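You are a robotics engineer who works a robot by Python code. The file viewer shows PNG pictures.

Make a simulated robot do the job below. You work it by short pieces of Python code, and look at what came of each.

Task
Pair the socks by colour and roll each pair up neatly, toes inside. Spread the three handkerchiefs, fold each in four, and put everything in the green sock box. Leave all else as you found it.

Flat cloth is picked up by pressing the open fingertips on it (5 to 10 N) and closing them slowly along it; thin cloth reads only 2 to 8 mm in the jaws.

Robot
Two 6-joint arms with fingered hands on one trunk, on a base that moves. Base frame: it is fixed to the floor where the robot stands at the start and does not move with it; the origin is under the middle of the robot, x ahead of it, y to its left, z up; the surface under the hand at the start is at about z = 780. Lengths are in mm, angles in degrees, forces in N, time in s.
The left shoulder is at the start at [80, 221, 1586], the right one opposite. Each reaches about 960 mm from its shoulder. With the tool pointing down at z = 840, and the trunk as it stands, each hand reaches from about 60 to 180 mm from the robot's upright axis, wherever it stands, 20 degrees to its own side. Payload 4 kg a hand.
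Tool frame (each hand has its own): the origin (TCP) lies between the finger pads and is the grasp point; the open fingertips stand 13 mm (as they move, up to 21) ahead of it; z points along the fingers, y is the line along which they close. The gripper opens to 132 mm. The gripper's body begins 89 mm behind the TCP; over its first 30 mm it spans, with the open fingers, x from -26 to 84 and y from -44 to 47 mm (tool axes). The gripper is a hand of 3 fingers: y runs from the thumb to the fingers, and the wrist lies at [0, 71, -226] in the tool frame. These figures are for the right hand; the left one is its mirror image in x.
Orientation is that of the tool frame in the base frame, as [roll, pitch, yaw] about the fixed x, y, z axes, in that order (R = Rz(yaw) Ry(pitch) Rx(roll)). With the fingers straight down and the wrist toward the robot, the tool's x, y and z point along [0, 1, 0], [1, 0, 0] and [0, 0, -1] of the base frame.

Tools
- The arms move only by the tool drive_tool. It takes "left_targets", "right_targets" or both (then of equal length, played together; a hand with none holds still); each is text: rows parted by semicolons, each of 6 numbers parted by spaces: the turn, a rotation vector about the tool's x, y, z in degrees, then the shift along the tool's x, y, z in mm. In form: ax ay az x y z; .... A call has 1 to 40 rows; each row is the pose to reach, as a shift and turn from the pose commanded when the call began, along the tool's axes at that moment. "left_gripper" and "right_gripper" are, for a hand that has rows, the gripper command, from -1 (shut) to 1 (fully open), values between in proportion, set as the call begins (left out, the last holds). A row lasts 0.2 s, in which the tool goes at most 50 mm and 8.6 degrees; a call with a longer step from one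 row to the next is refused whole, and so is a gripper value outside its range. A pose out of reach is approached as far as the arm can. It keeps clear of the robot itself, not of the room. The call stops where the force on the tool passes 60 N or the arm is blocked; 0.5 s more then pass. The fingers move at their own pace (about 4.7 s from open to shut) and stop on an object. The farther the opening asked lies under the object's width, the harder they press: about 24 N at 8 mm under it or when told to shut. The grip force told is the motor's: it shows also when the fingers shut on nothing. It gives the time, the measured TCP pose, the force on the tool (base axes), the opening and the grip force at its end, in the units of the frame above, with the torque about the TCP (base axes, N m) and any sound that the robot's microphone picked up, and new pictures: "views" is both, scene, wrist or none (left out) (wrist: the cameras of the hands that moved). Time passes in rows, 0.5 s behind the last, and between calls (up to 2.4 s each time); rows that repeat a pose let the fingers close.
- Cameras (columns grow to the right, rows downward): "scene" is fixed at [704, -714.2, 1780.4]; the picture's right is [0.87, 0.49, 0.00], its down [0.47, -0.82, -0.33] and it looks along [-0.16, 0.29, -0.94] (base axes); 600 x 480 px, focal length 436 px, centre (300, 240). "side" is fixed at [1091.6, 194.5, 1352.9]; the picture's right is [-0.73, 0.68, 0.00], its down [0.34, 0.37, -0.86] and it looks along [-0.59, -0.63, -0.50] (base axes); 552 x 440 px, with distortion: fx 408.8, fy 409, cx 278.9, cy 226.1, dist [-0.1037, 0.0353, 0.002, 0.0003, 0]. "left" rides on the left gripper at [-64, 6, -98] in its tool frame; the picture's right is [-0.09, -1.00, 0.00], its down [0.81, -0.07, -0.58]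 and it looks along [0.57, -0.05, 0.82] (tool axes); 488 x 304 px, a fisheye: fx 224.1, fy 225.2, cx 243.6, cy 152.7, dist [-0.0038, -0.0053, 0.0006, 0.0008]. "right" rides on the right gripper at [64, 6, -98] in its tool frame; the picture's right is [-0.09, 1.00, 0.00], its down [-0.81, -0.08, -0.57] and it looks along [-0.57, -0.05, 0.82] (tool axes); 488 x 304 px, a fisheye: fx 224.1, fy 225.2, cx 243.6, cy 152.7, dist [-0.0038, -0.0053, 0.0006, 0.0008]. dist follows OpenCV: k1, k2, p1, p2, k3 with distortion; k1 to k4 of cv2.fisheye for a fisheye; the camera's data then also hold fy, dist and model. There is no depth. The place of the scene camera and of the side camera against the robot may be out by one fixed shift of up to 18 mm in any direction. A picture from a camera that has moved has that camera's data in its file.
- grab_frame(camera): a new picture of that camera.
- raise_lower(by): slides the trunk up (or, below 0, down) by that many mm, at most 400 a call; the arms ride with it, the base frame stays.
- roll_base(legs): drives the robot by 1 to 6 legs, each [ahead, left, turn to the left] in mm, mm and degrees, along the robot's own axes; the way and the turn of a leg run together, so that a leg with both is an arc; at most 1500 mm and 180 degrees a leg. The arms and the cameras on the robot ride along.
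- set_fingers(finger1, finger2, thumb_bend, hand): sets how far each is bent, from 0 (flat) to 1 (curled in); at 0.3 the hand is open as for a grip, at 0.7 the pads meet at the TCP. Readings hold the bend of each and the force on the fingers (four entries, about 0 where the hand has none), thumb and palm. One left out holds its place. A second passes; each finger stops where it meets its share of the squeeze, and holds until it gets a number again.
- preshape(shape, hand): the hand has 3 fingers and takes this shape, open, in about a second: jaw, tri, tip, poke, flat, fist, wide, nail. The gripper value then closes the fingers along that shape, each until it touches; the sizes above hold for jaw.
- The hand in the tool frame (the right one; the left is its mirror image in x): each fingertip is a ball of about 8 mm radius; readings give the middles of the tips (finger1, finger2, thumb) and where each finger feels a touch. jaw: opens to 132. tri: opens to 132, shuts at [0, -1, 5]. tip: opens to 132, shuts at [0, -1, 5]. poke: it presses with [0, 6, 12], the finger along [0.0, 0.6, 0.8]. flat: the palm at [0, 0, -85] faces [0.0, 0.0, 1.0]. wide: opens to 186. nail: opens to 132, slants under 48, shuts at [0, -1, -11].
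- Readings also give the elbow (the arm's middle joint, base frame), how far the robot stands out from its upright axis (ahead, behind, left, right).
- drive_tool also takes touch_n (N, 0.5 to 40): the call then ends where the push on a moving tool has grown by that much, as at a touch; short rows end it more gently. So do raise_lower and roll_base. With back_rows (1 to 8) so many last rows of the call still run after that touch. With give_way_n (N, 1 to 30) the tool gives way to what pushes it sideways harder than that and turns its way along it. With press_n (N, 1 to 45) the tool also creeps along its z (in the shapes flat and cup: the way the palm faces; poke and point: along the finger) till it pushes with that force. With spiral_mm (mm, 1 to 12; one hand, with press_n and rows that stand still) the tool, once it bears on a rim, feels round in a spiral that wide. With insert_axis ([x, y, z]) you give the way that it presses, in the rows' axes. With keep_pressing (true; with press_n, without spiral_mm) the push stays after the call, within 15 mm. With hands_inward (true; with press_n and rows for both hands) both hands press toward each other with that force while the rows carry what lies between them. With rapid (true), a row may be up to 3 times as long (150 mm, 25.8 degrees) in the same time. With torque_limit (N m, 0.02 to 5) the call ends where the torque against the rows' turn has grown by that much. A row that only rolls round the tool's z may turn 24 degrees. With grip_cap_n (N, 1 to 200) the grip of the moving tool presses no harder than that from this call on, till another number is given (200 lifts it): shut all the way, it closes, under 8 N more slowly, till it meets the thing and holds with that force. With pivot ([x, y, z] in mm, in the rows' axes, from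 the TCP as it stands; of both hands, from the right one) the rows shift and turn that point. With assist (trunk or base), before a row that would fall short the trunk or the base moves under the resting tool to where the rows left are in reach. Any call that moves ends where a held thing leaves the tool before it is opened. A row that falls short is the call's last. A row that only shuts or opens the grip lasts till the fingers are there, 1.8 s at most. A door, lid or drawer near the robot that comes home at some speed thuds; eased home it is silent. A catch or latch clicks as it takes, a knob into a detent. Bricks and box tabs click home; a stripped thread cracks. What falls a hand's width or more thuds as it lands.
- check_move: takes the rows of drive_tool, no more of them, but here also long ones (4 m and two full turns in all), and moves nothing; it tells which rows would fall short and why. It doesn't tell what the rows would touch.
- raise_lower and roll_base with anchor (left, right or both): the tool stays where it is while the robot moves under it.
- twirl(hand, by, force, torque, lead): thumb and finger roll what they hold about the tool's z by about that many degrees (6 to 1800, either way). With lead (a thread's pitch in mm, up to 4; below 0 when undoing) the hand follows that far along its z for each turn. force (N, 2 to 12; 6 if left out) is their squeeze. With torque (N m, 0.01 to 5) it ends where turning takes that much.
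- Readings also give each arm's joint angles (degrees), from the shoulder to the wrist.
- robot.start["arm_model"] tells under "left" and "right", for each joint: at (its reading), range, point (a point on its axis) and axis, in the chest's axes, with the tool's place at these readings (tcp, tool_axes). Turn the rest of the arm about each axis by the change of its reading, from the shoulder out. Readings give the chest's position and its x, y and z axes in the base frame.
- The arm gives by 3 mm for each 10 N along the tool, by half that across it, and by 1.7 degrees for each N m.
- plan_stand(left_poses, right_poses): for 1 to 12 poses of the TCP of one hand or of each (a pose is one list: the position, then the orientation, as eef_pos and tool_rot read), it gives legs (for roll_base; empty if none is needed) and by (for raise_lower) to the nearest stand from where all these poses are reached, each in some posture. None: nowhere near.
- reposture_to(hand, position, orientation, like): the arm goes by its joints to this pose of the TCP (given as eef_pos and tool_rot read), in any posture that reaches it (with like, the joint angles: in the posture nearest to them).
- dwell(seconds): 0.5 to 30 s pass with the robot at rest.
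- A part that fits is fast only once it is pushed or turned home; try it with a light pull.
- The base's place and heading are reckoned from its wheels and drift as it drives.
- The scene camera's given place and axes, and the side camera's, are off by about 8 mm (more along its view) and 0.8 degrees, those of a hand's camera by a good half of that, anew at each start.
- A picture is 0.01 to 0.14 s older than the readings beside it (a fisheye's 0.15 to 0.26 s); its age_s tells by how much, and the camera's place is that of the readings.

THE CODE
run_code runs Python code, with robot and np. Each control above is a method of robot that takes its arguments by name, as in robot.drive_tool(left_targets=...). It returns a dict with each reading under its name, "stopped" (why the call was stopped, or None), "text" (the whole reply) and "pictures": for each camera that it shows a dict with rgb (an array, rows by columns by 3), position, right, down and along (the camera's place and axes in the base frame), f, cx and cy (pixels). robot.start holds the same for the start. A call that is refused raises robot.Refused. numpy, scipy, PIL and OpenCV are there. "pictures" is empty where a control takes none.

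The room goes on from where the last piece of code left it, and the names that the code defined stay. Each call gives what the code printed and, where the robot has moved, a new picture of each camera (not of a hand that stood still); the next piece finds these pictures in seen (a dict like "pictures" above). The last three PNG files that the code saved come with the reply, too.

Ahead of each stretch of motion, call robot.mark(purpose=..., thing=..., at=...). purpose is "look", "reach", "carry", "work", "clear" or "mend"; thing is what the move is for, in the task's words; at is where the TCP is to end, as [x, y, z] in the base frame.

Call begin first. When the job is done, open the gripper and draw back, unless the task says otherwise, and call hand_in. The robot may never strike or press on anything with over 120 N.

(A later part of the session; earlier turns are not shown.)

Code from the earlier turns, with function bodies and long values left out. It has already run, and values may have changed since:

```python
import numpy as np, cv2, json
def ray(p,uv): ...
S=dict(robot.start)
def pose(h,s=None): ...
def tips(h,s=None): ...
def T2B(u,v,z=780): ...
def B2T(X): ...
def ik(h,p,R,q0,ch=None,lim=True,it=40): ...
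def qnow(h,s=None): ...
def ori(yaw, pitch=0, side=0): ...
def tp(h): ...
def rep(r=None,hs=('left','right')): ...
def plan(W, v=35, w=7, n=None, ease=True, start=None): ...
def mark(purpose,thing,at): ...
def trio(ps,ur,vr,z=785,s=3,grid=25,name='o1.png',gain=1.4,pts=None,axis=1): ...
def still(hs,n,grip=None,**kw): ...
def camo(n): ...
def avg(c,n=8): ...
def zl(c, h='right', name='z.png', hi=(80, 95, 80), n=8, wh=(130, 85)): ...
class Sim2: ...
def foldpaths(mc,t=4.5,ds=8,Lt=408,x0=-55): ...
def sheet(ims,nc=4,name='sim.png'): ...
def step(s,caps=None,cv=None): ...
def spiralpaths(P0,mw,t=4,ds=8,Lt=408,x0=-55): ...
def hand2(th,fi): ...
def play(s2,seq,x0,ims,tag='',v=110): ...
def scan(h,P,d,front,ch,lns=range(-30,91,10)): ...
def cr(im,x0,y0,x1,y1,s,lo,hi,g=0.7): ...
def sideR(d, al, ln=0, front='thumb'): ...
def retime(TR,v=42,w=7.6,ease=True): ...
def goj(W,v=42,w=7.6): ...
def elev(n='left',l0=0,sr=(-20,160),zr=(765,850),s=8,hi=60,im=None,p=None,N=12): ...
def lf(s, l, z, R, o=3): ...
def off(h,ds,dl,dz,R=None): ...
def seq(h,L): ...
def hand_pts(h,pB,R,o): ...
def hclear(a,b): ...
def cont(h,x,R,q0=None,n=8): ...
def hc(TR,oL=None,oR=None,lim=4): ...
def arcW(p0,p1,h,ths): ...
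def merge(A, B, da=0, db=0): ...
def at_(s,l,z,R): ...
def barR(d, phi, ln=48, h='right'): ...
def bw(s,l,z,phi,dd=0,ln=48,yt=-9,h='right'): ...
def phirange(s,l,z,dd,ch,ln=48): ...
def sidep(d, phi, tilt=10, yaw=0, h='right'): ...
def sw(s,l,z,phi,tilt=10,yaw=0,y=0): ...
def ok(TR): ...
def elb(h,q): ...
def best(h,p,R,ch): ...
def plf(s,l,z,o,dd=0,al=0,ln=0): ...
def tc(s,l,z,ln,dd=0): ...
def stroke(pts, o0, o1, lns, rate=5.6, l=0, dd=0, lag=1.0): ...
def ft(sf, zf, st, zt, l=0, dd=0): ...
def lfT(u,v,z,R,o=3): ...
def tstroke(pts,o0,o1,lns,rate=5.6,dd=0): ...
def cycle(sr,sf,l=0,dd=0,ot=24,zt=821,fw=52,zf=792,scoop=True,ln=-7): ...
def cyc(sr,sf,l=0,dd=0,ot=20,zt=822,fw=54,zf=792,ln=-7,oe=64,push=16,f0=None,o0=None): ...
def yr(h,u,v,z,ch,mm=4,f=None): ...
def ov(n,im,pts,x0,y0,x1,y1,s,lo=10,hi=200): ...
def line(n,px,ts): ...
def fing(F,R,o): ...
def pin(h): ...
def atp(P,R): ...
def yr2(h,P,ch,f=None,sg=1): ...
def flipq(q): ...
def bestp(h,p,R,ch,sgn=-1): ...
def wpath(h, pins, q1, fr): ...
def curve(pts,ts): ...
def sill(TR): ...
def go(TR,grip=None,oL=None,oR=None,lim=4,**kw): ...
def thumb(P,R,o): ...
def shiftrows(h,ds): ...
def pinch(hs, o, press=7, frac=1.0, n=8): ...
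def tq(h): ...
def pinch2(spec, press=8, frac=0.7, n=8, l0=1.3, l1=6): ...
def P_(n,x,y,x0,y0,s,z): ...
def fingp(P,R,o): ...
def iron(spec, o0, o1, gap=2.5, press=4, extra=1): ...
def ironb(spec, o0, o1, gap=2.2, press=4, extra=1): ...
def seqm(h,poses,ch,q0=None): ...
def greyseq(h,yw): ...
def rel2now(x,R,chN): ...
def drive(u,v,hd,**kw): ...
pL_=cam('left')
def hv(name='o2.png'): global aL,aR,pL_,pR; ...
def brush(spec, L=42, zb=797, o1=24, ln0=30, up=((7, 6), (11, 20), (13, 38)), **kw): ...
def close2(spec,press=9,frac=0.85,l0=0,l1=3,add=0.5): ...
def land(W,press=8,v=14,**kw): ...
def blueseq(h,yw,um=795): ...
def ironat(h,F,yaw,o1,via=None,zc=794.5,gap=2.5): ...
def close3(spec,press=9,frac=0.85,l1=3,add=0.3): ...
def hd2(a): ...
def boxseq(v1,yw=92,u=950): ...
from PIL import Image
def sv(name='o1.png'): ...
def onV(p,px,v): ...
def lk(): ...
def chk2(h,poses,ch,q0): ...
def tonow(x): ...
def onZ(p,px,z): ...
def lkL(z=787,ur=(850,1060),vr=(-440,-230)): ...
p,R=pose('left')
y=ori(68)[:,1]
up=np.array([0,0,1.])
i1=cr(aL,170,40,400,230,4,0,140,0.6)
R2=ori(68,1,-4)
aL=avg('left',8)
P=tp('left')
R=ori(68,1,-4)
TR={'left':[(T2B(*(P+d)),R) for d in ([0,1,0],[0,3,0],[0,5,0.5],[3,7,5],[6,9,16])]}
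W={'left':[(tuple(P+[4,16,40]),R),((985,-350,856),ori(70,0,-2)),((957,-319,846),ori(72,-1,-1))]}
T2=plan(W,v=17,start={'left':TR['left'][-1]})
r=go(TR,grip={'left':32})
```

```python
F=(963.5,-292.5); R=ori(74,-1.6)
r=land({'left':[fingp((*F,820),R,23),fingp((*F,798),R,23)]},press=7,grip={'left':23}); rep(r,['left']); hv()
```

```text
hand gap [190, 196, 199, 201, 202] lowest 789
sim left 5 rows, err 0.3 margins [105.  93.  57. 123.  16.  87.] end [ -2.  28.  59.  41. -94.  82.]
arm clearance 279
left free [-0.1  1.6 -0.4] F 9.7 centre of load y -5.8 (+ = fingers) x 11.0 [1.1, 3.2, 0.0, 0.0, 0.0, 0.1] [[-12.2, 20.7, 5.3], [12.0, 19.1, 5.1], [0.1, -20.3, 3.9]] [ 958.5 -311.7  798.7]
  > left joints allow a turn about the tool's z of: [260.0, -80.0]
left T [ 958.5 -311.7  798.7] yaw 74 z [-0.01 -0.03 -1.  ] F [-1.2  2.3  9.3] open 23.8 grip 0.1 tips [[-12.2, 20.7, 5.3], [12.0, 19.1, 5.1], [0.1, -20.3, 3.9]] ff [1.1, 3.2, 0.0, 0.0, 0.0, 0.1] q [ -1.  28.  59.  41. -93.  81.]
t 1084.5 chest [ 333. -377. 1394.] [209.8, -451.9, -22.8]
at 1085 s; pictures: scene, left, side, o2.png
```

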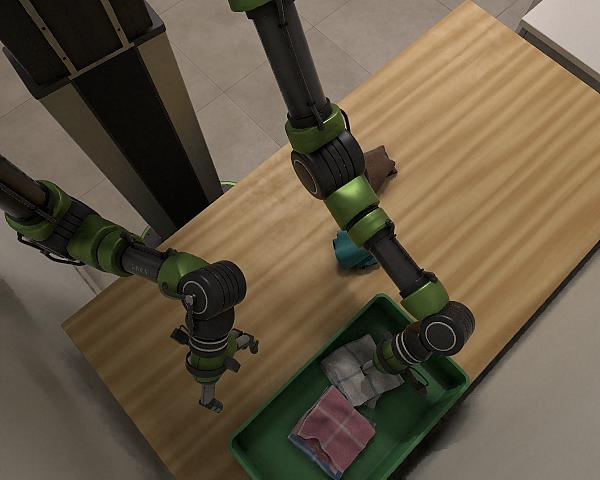

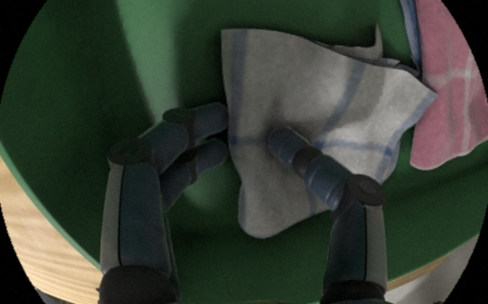

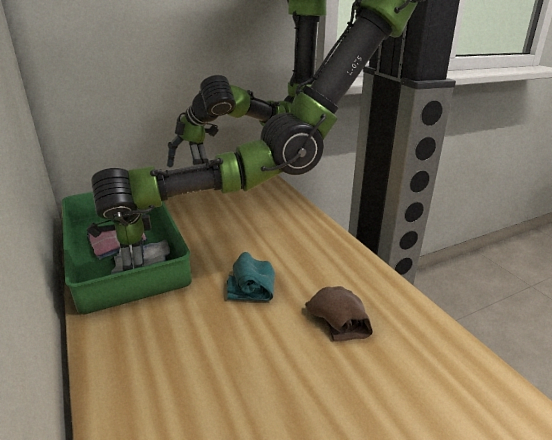

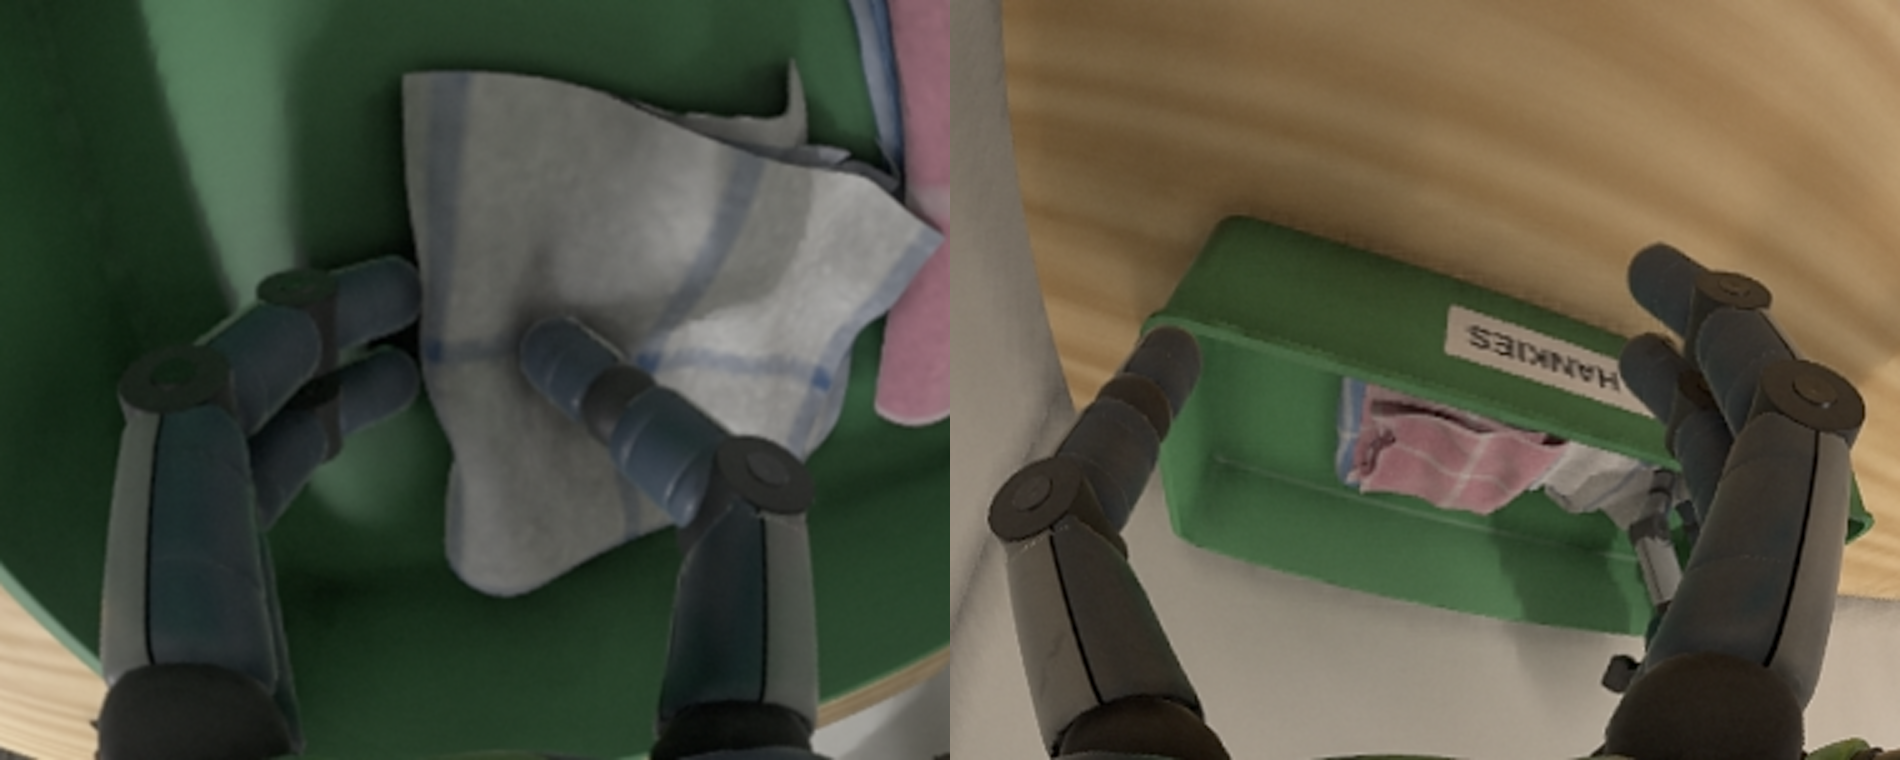

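```python
r=close3({'left':(74,23,-2.0)},press=8); rep(r,['left'])
if S['left_finger_force']<15: r=still(['left'],2,grip={'left':0}); rep(r,['left'])
aL=avg('left',6); i1=cr(aL,130,0,400,250,3.4,0,170,0.7)
P=pin('left'); print(P)
r=go(plan({'left':[atp(P+[0,-1,14],ori(74,0)),atp(P+[-1,-8,45],ori(75,0,-1))]},v=11)); rep(r,['left']); hv()
Image.fromarray(np.concatenate([i1,cr(aL,130,0,400,250,3.4,0,170,0.7)],1)).save('o2.png')
B=avg('side',8); A=avg('scene',8); Image.fromarray(np.concatenate([cr(B,85,200,185,290,9,0,230,0.7),cr(A,310,325,410,415,9,0,170,0.7)],1)).save('o3.png')
```

```text
sim left 8 rows, err 0.1 margins [105.  95.  55. 120.  22.  91.] end [ -2.  29.  57.  44. -92.  81.]
arm clearance 283
  > left joints allow a turn about the tool's z of: [260.0, -80.0]
left T [ 957.1 -320.9  798.6] yaw 74 z [-0.02 -0.07 -1.  ] F [0.5 4.3 6.6] open 0.0 grip 24.4 tips [[-12.5, 5.8, 5.1], [11.9, 5.4, 5.2], [0.1, -10.0, 3.2]] ff [1.2, 4.7, 0.0, 0.0, 0.1, 0.1] q [ -1.  28.  58.  44. -93.  81.]
t 1086.6 chest [ 333. -377. 1394.] [209.8, -451.9, -22.8]
[ 957.00389279 -321.21892723  794.11152331]
hand gap [202, 199, 197, 195, 192, 190, 189] lowest 787
sim left 7 rows, err 0.3 margins [103.  93.  56. 121.  19.  83.] end [ -4.  27.  69.  40. -96.  89.]
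arm clearance 269
  > left joints allow a turn about the tool's z of: [40.0, -80.0]
left T [ 954.6 -329.9  841.3] yaw 75 z [ 0. -0. -1.] F [-0.8  2.2 -1.1] open 0.0 grip 24.4 tips [[-12.5, 5.8, 5.1], [12.2, 5.5, 5.7], [0.9, -9.0, 3.8]] ff [0.0, 0.0, 0.0, 0.0, 0.0, 0.0] q [ -4.  26.  69.  40. -97.  89.]
t 1088.6 chest [ 334. -377. 1394.] [209.8, -451.9, -22.8]
at 1089 s; pictures: scene, left, side, o2.png, o3.png
```

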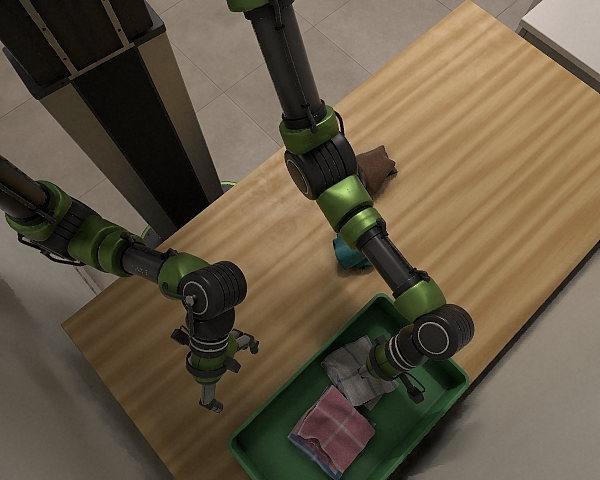

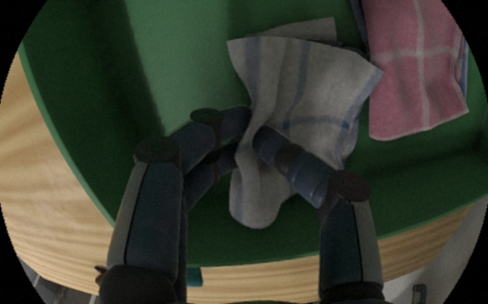

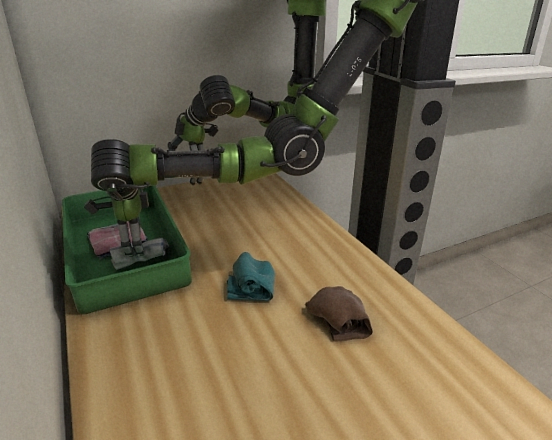

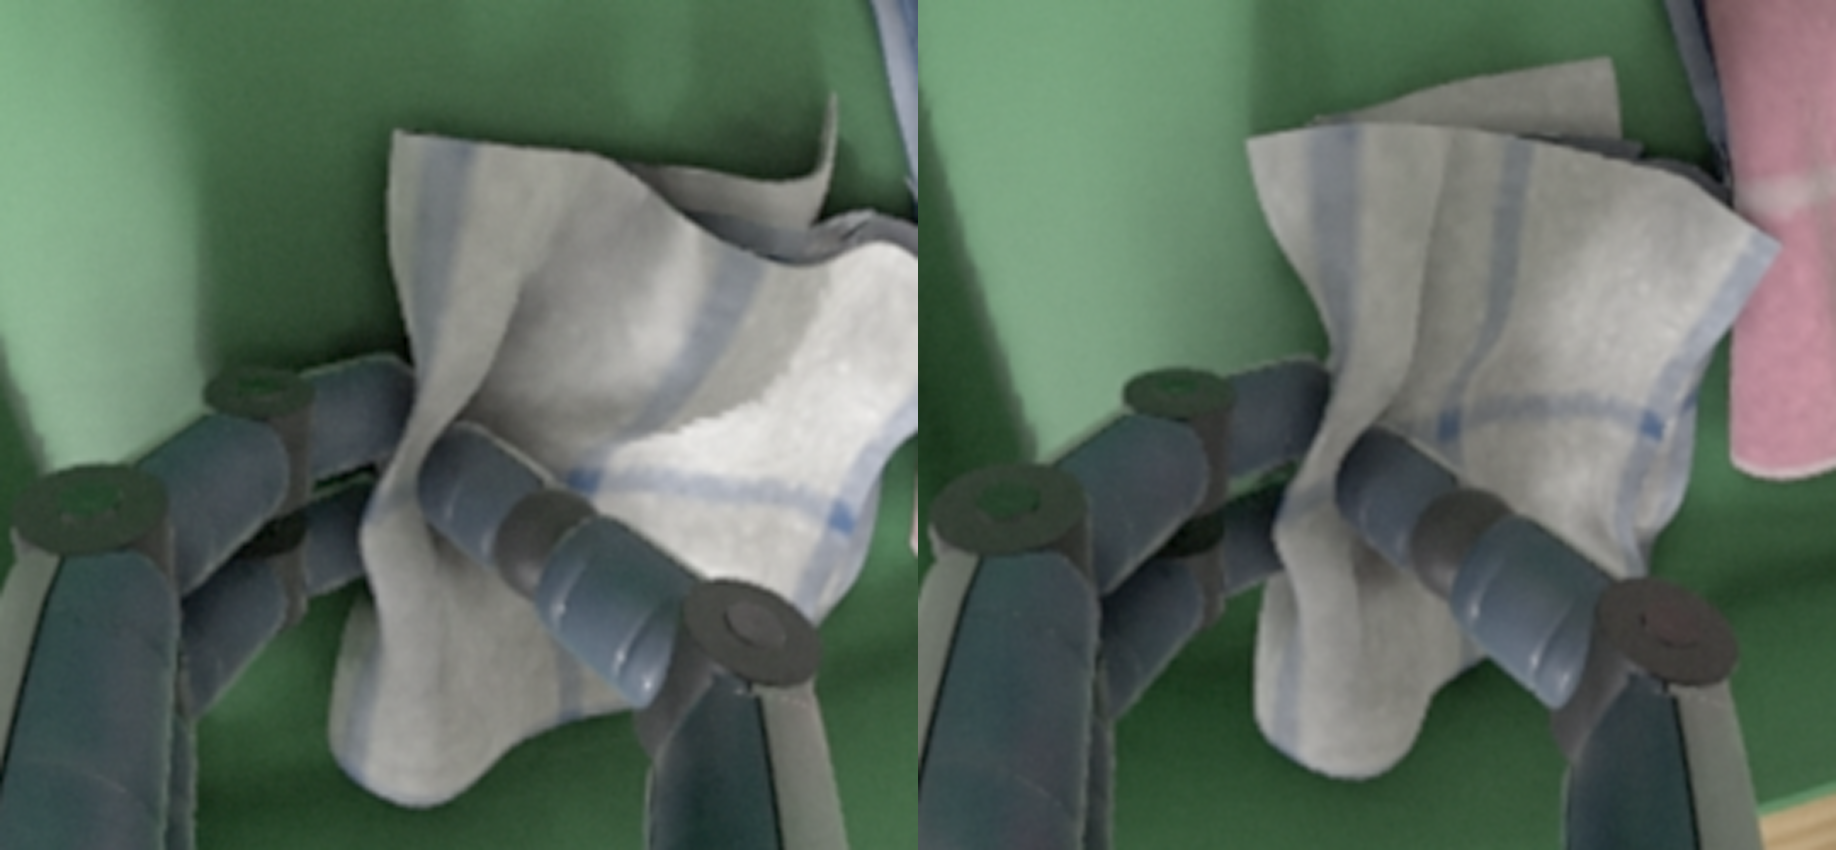

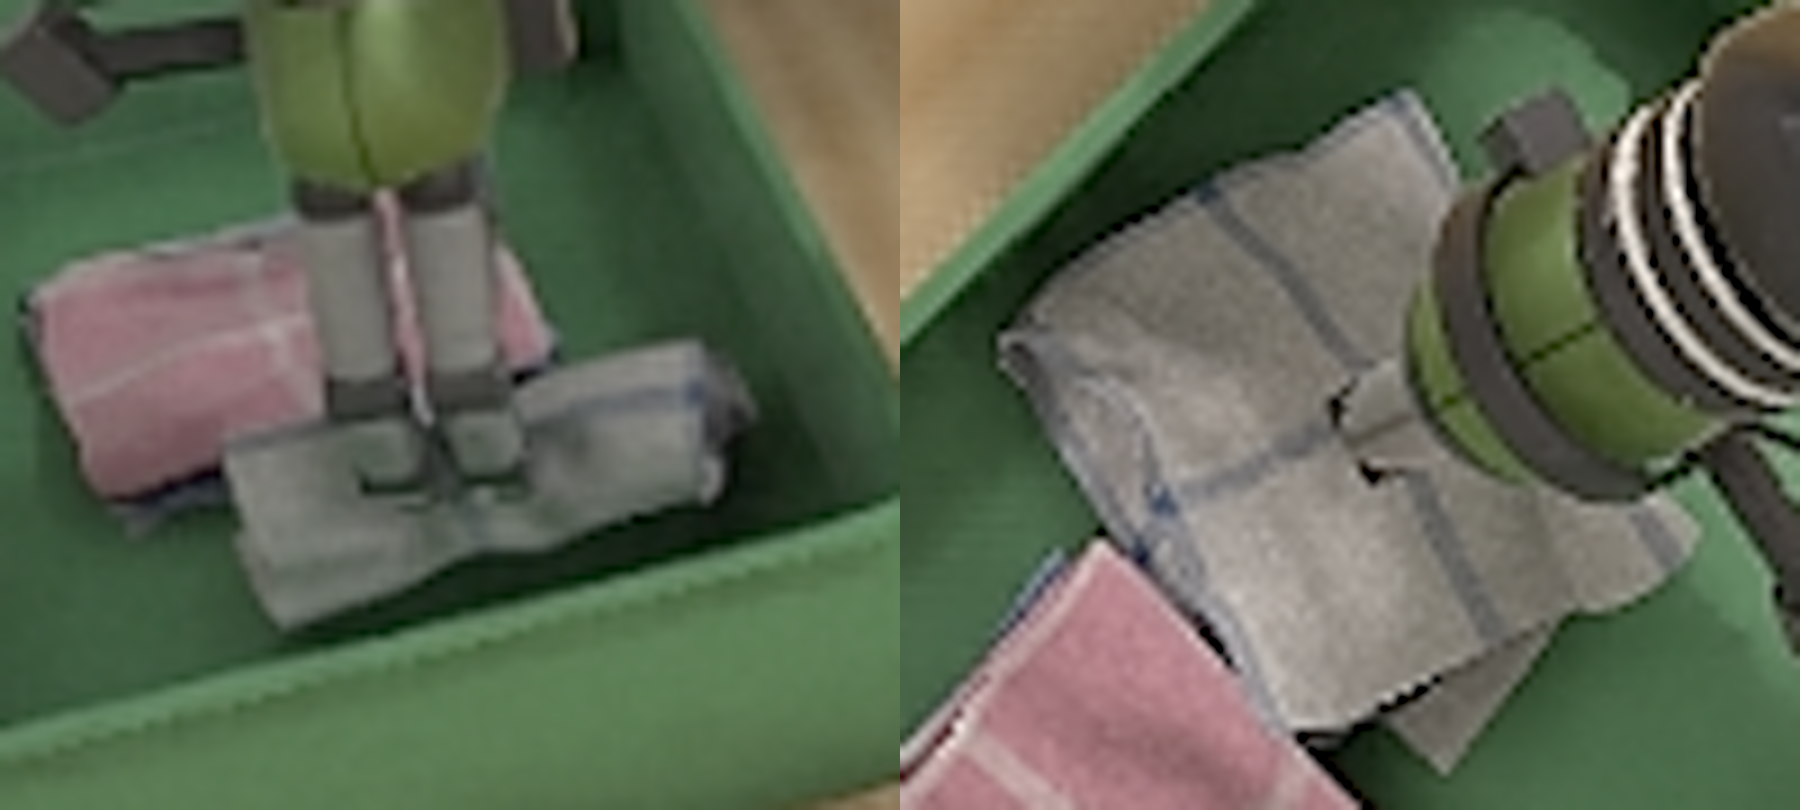

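```python
r=go(plan({'left':[atp((957,-352,885),ori(77,1,-2)),atp((975,-378,916),ori(83,1,-3)),atp((1008,-392,917),ori(90,0,-3))]},v=14)); rep(r,['left'])
def lk2():
    hv(); B=avg('side',8); A=avg('scene',8)
    trio([dict(pL_,rgb=aL),dict(camo('scene'),rgb=A)],(900,1110),(-450,-240),z=789,s=4.2,grid=25,name='o3.png',gain=1.6)
    Image.fromarray(np.concatenate([cr(B,55,180,155,280,7,0,230,0.7),cr(aL,150,0,400,233,3,0,170,0.7)[:700].repeat(1,0)[np.minimum(np.arange(700),698)],cr(avg('right',10),250,155,350,272,6,0,150,0.6)[:700]],1)[:, :1990]).save('o2.png')
lk2()
```

```text
hand gap [186, 183, 180, 179, 179, 181, 185, 191, 197, 204, 212, 217] lowest 832
sim left 12 rows, err 0.3 margins [ 97.  90.  67. 124.  16.  63.] end [-10.  34.  69.  37. -88. 109.]
arm clearance 235
  > left joints allow a turn about the tool's z of: [60.0, -60.0]
left T [1007.6 -391.5  921.5] yaw 90 z [ 0.05  0.   -1.  ] F [-1.1  1.8 -0.6] open 0.0 grip 24.1 tips [[-13.0, 5.9, 6.3], [12.2, 5.5, 5.7], [0.9, -9.0, 3.8]] ff [0.0, 0.1, 0.0, 0.0, 0.0, 0.0] q [ -9.  34.  70.  37. -89. 109.]
t 1091.5 chest [ 334. -377. 1394.] [209.8, -451.9, -22.8]
at 1092 s; pictures: scene, left, side, o3.png, o2.png
```

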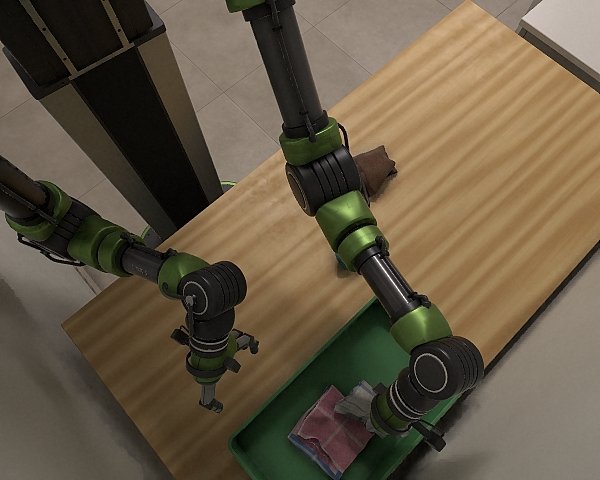

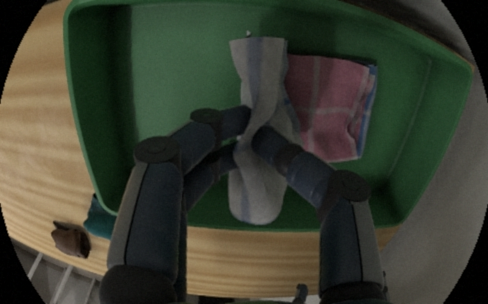

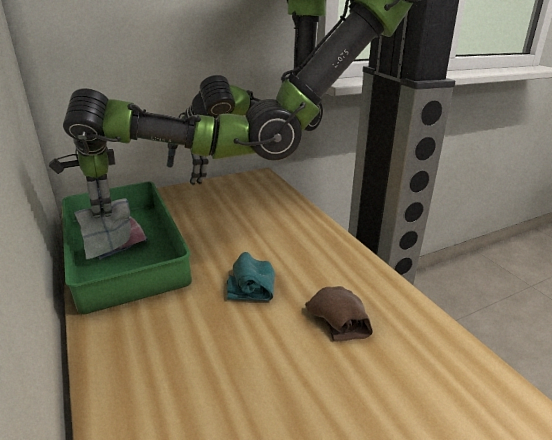

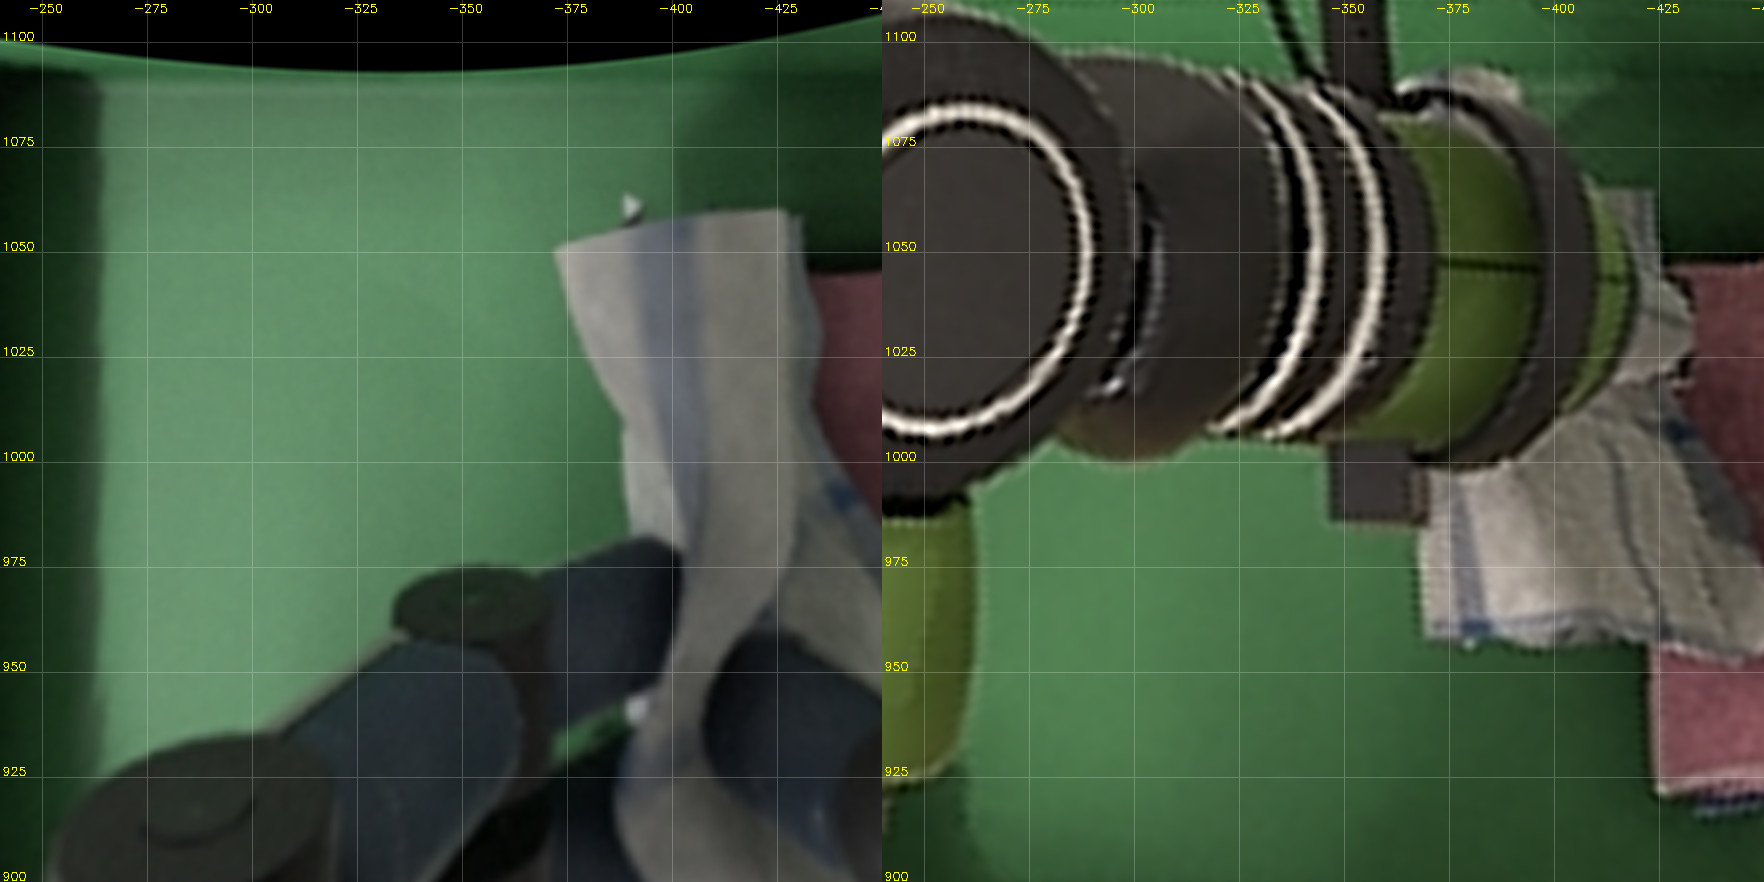

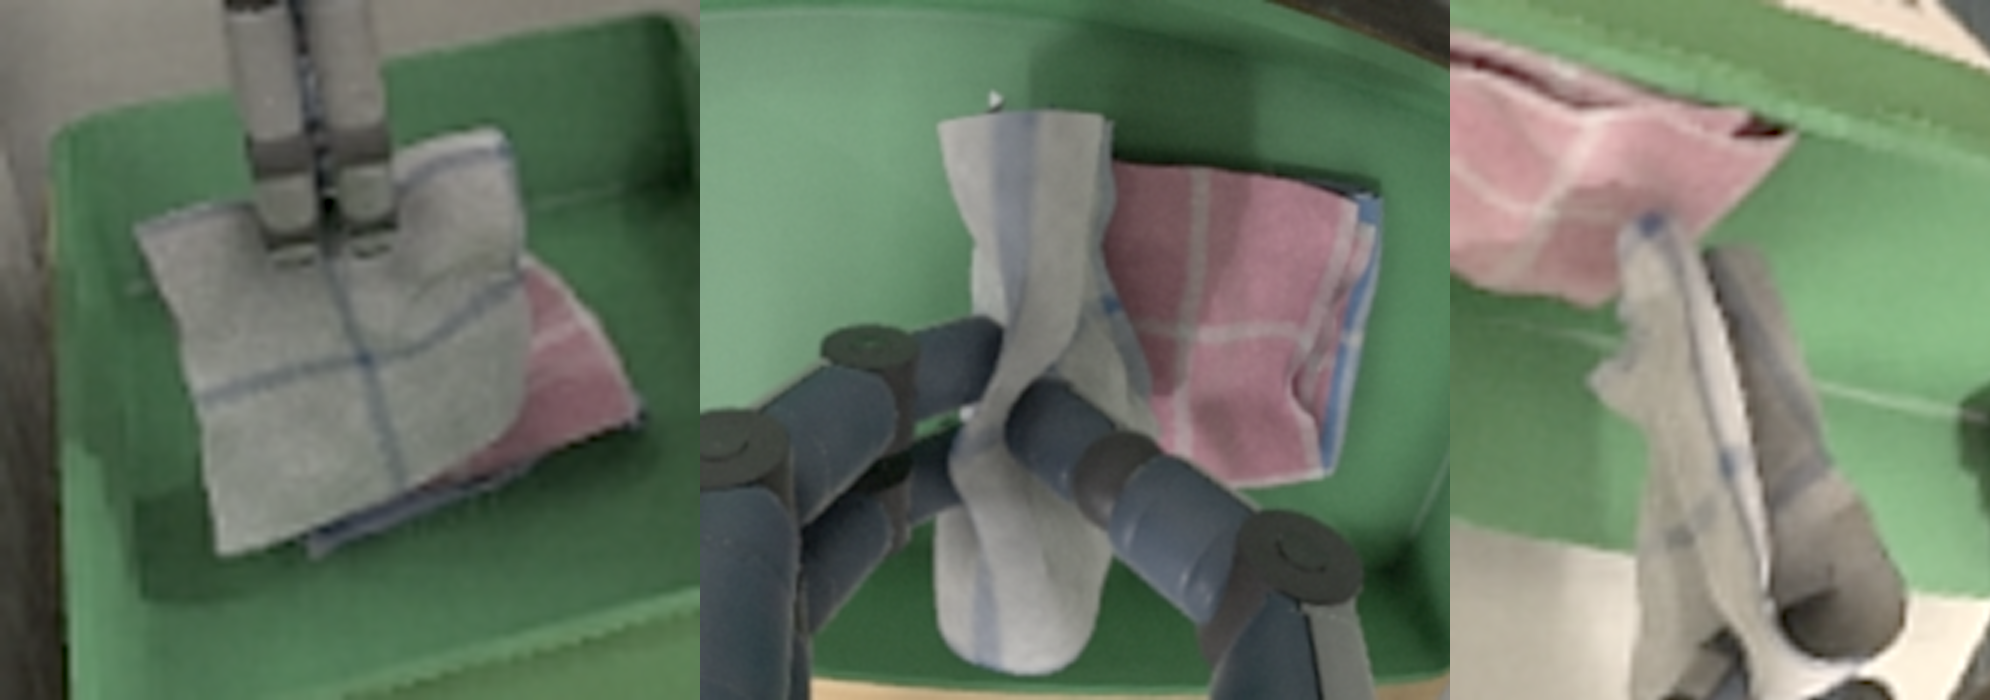

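```python
ps=camo('side'); pc=camo('scene')
for nm,(x,y) in dict(tip=(330,255),far=(220,555),mid=(403,490),near=(495,440),cross=(368,358)).items():
    print(nm,[onV(ps,(55+x/7-.43,180+y/7-.43),v) for v in (-385,-395,-410,-430)])
def tri_(pa,xa,pb,xb):
    o1,d1,o2,d2=B2T(pa['position']),B2T(ray(pa,xa)),B2T(pb['position']),B2T(ray(pb,xb))
    t=np.linalg.lstsq(np.c_[d1,-d2],o2-o1,rcond=None)[0]; return (o1+t[0]*d1).round(),(o2+t[1]*d2).round()
A=avg('scene',12); aR=avg('right',12)
Image.fromarray(np.concatenate([cr(A,320,370,410,450,10,0,170,0.7),cr(aR,260,170,340,250,10,0,150,0.6)],1)).save('o1.png')
```

```text
tip [array([1009.7, -385. ,  911. ]), array([1009.8, -395. ,  906.1]), array([1009.9, -410. ,  898.6]), array([1010.1, -430. ,  888.7])]
far [array([1065. , -385. ,  812.6]), array([1065.8, -395. ,  806.5]), array([1066.8, -410. ,  797.4]), array([1068.3, -430. ,  785.2])]
mid [array([1004.7, -385. ,  820.8]), array([1004.7, -395. ,  814.8]), array([1004.8, -410. ,  805.8]), array([1004.9, -430. ,  793.8])]
near [array([ 972.6, -385. ,  831.5]), array([ 972.3, -395. ,  825.6]), array([ 971.8, -410. ,  816.8]), array([ 971.1, -430. ,  805.1])]
cross [array([1005.7, -385. ,  872.1]), array([1005.7, -395. ,  866.7]), array([1005.8, -410. ,  858.6]), array([1005.9, -430. ,  847.8])]
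at 1092 s; pictures: o1.png
```

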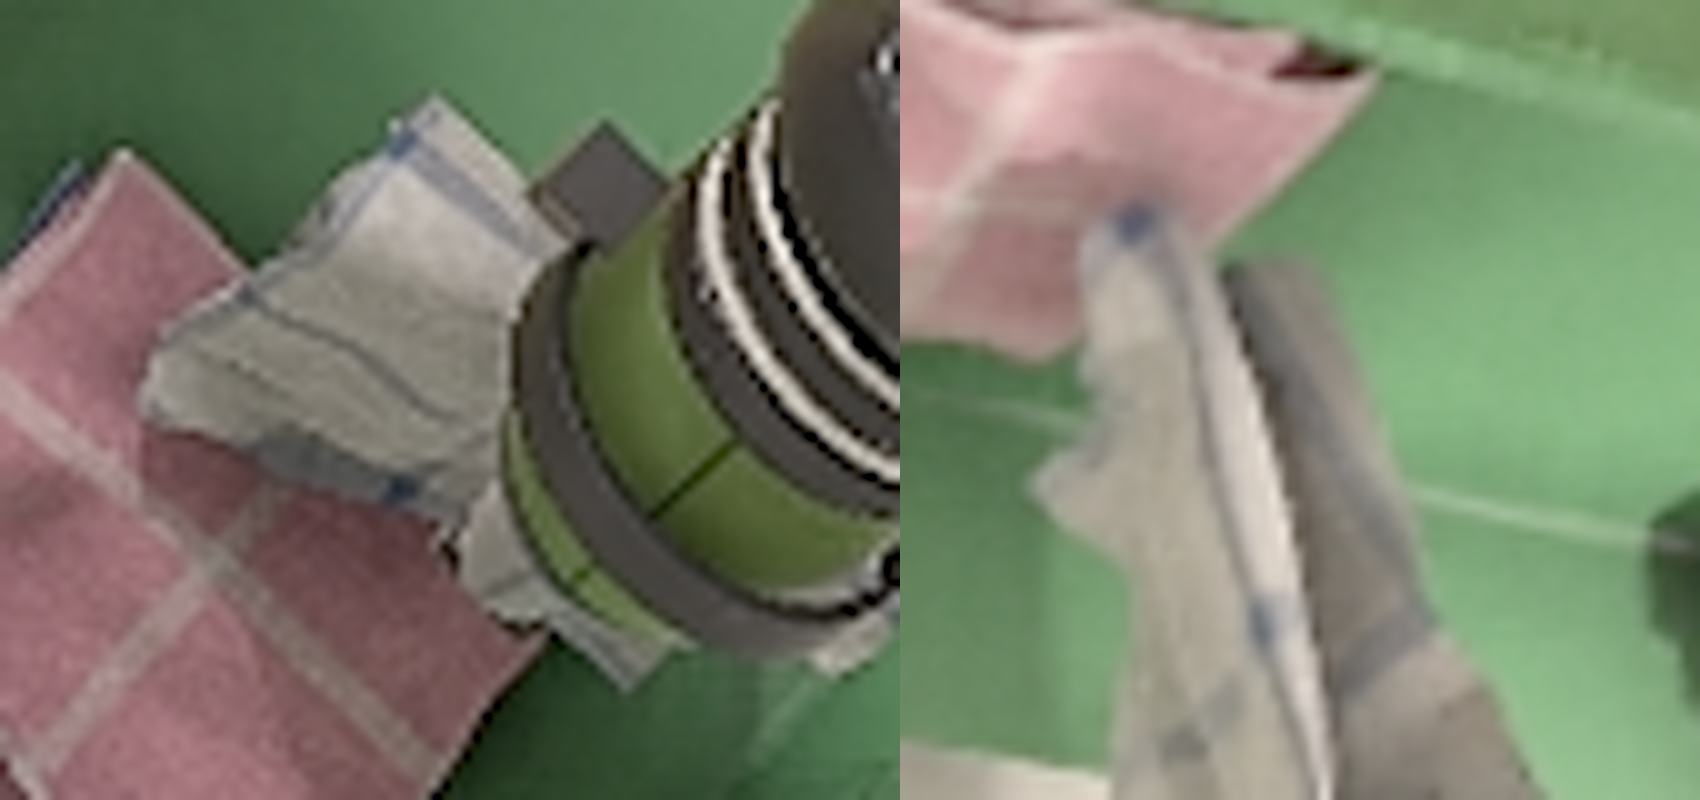

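```python
mark('carry','grey handkerchief onto the box floor',(1010,-298,812))
pts=[(-394,904,0),(-389,895,-2),(-372,889,-4),(-352,877,-6),(-329,860,-7)]
r=go(plan({'left':[atp((1010,v,z),ori(90,l,-3)) for v,z,l in pts]},v=9)); rep(r,['left']); lk2()
```

```text
hand gap [217, 217, 220, 224, 227, 230, 232, 234, 237, 239, 242, 244, 245] lowest 848
sim left 13 rows, err 0.1 margins [ 97.  90.  62. 118.  27.  64.] end [ -1.  31.  64.  46. -86.  96.]
arm clearance 235
  > left joints allow a turn about the tool's z of: [270.0, -70.0]
left T [1010.  -328.2  864.1] yaw 90 z [ 0.06 -0.12 -0.99] F [-0.5  1.6 -0.6] open 0.0 grip 23.4 tips [[-13.0, 5.9, 6.3], [12.2, 5.5, 5.7], [0.9, -9.0, 3.8]] ff [0.0, 0.0, 0.0, 0.0, 0.1, 0.0] q [ -0.  30.  65.  46. -86.  96.]
t 1095.0 chest [ 334. -377. 1394.] [209.8, -451.9, -22.8]
at 1095 s; pictures: scene, left, side, o3.png, o2.png
```

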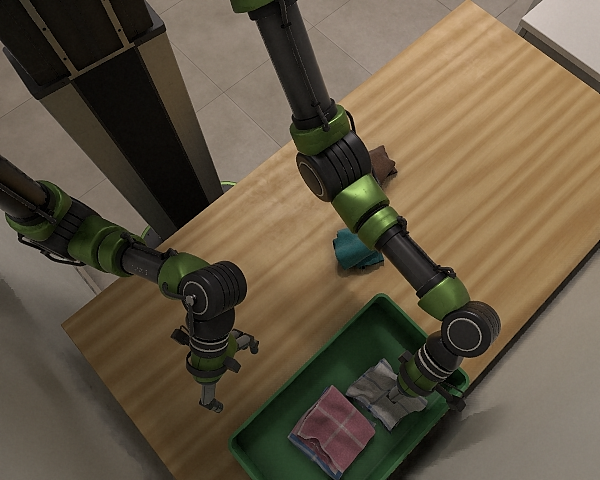

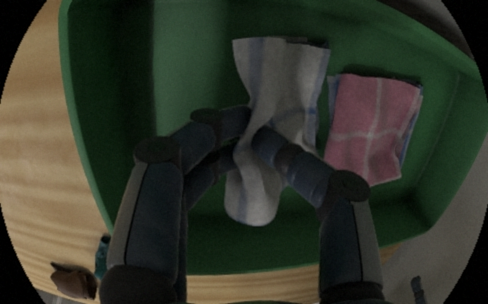

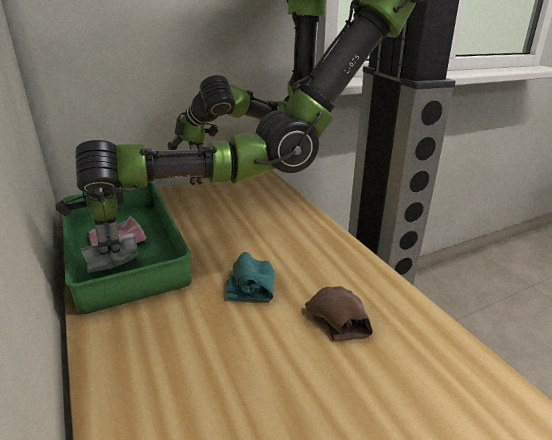

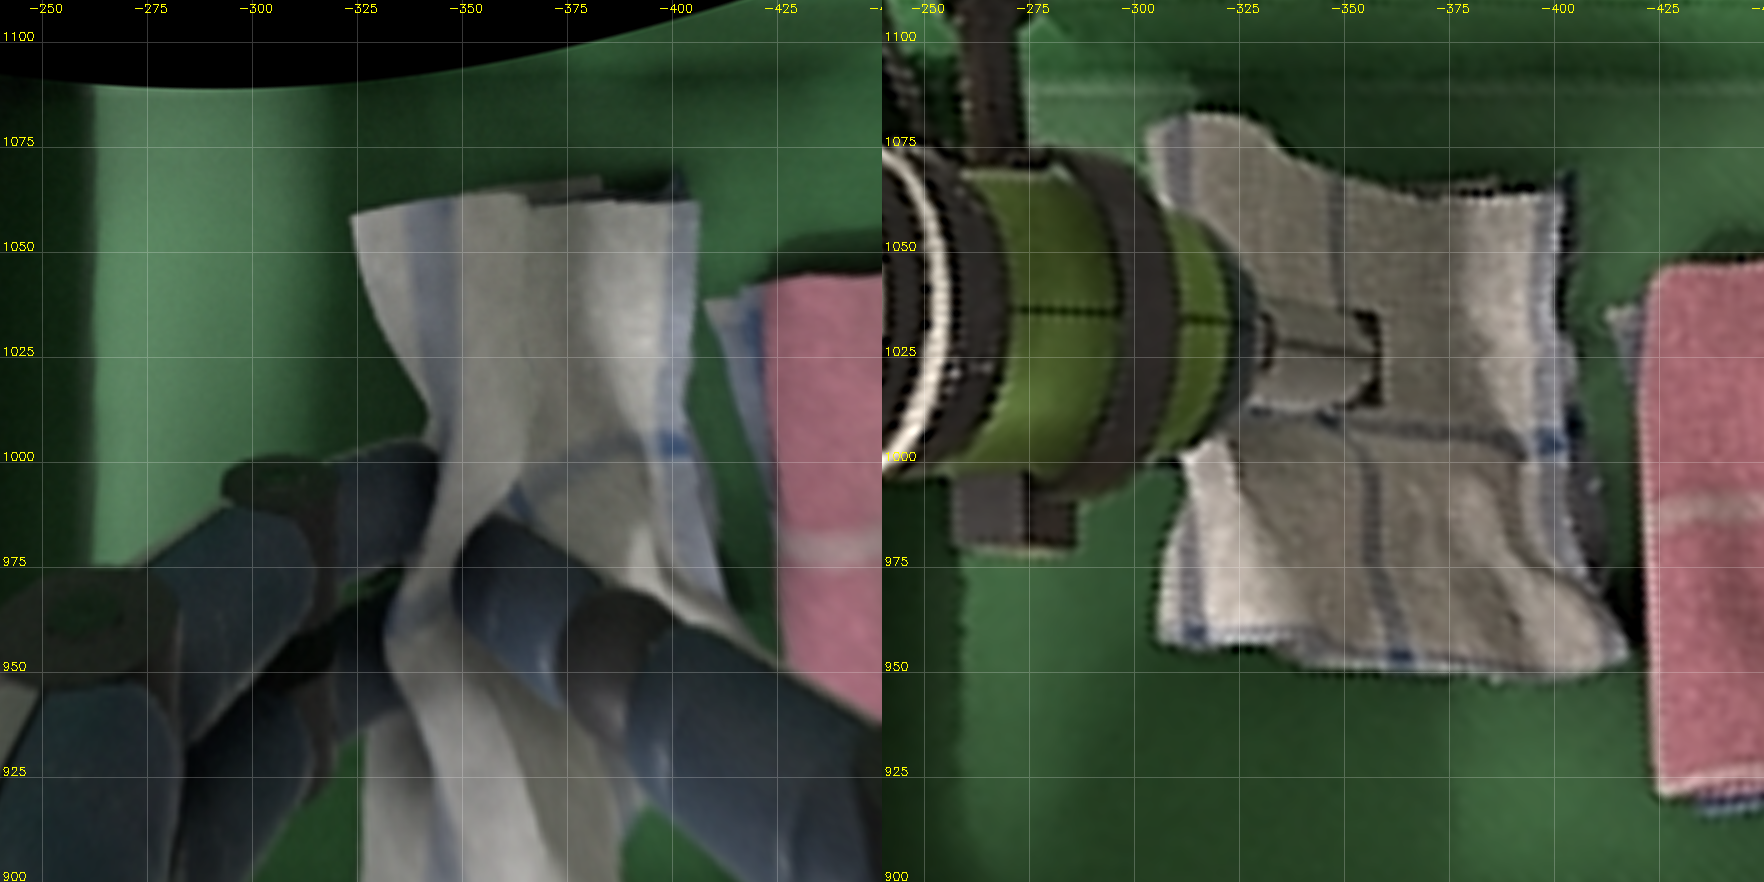

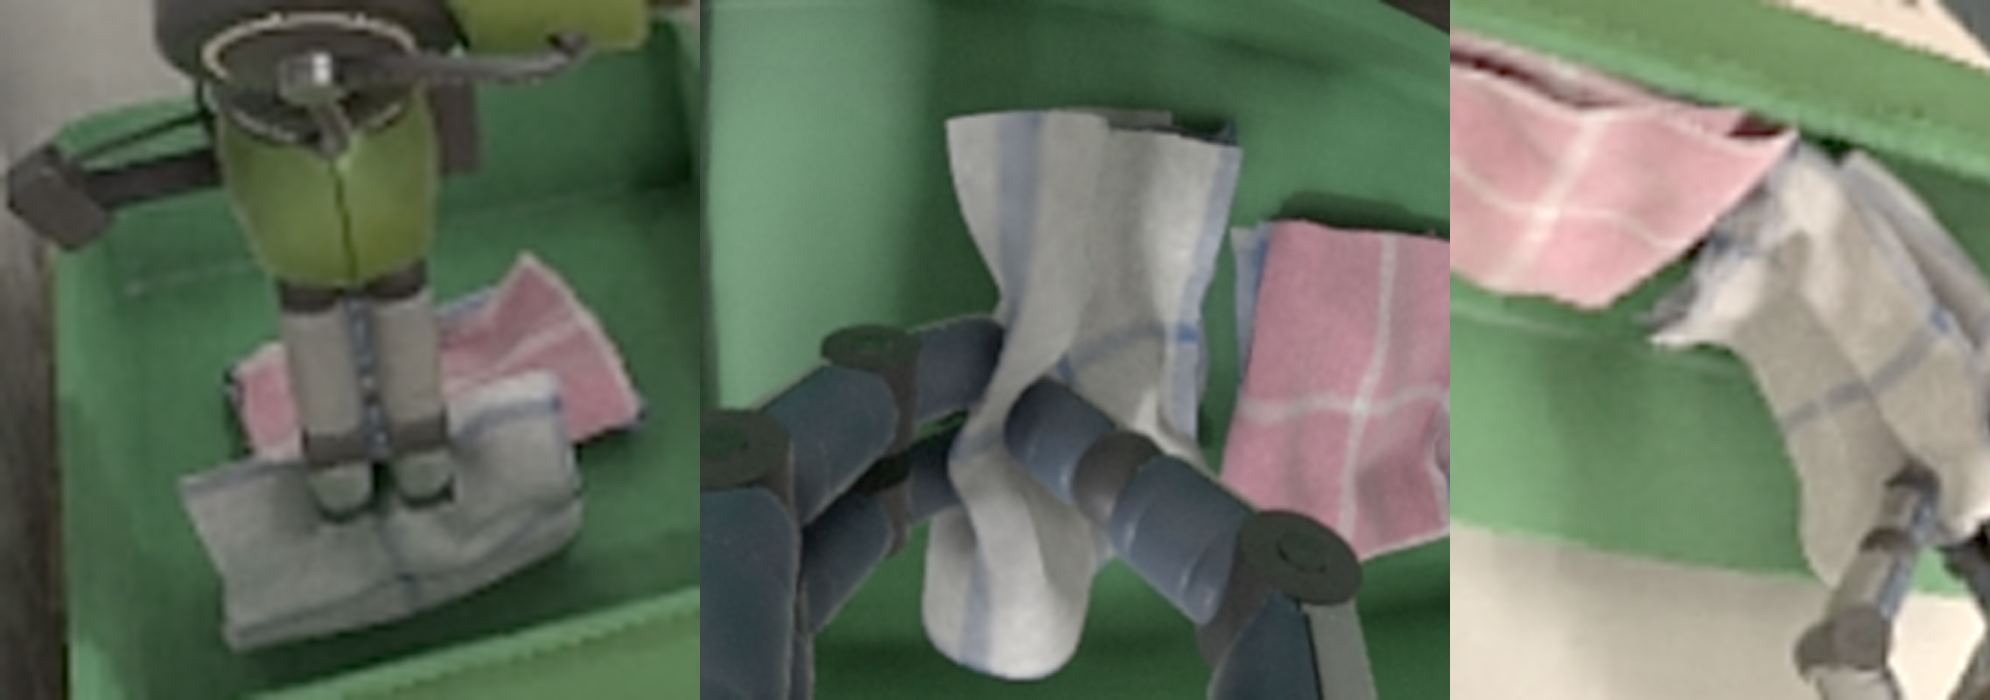

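```python
pts=[(-310,843,-7),(-293,823,-5),(-284,806,-3)]
r=go(plan({'left':[atp((1011,v,z),ori(90,l,-2)) for v,z,l in pts]},v=9)); rep(r,['left']); lk2()
```

```text
hand gap [247, 250, 254, 257, 260, 263, 266, 267, 267, 268] lowest 795
sim left 10 rows, err 0.1 margins [105.  92.  51. 117.  29.  77.] end [  2.  32.  53.  43. -83.  88.]
arm clearance 287
  > left joints allow a turn about the tool's z of: [50.0, -70.0]
left T [1010.4 -283.9  810.6] yaw 90 z [ 0.03 -0.06 -1.  ] F [-1.   2.  -0.4] open 0.0 grip 24.0 tips [[-13.0, 5.9, 6.3], [12.2, 5.5, 5.7], [0.9, -9.0, 3.8]] ff [0.0, 0.0, 0.0, 0.1, 0.0, 0.0] q [  2.  32.  54.  43. -83.  89.]
t 1097.5 chest [ 334. -377. 1394.] [209.8, -451.9, -22.8]
at 1098 s; pictures: scene, left, side, o3.png, o2.png
```

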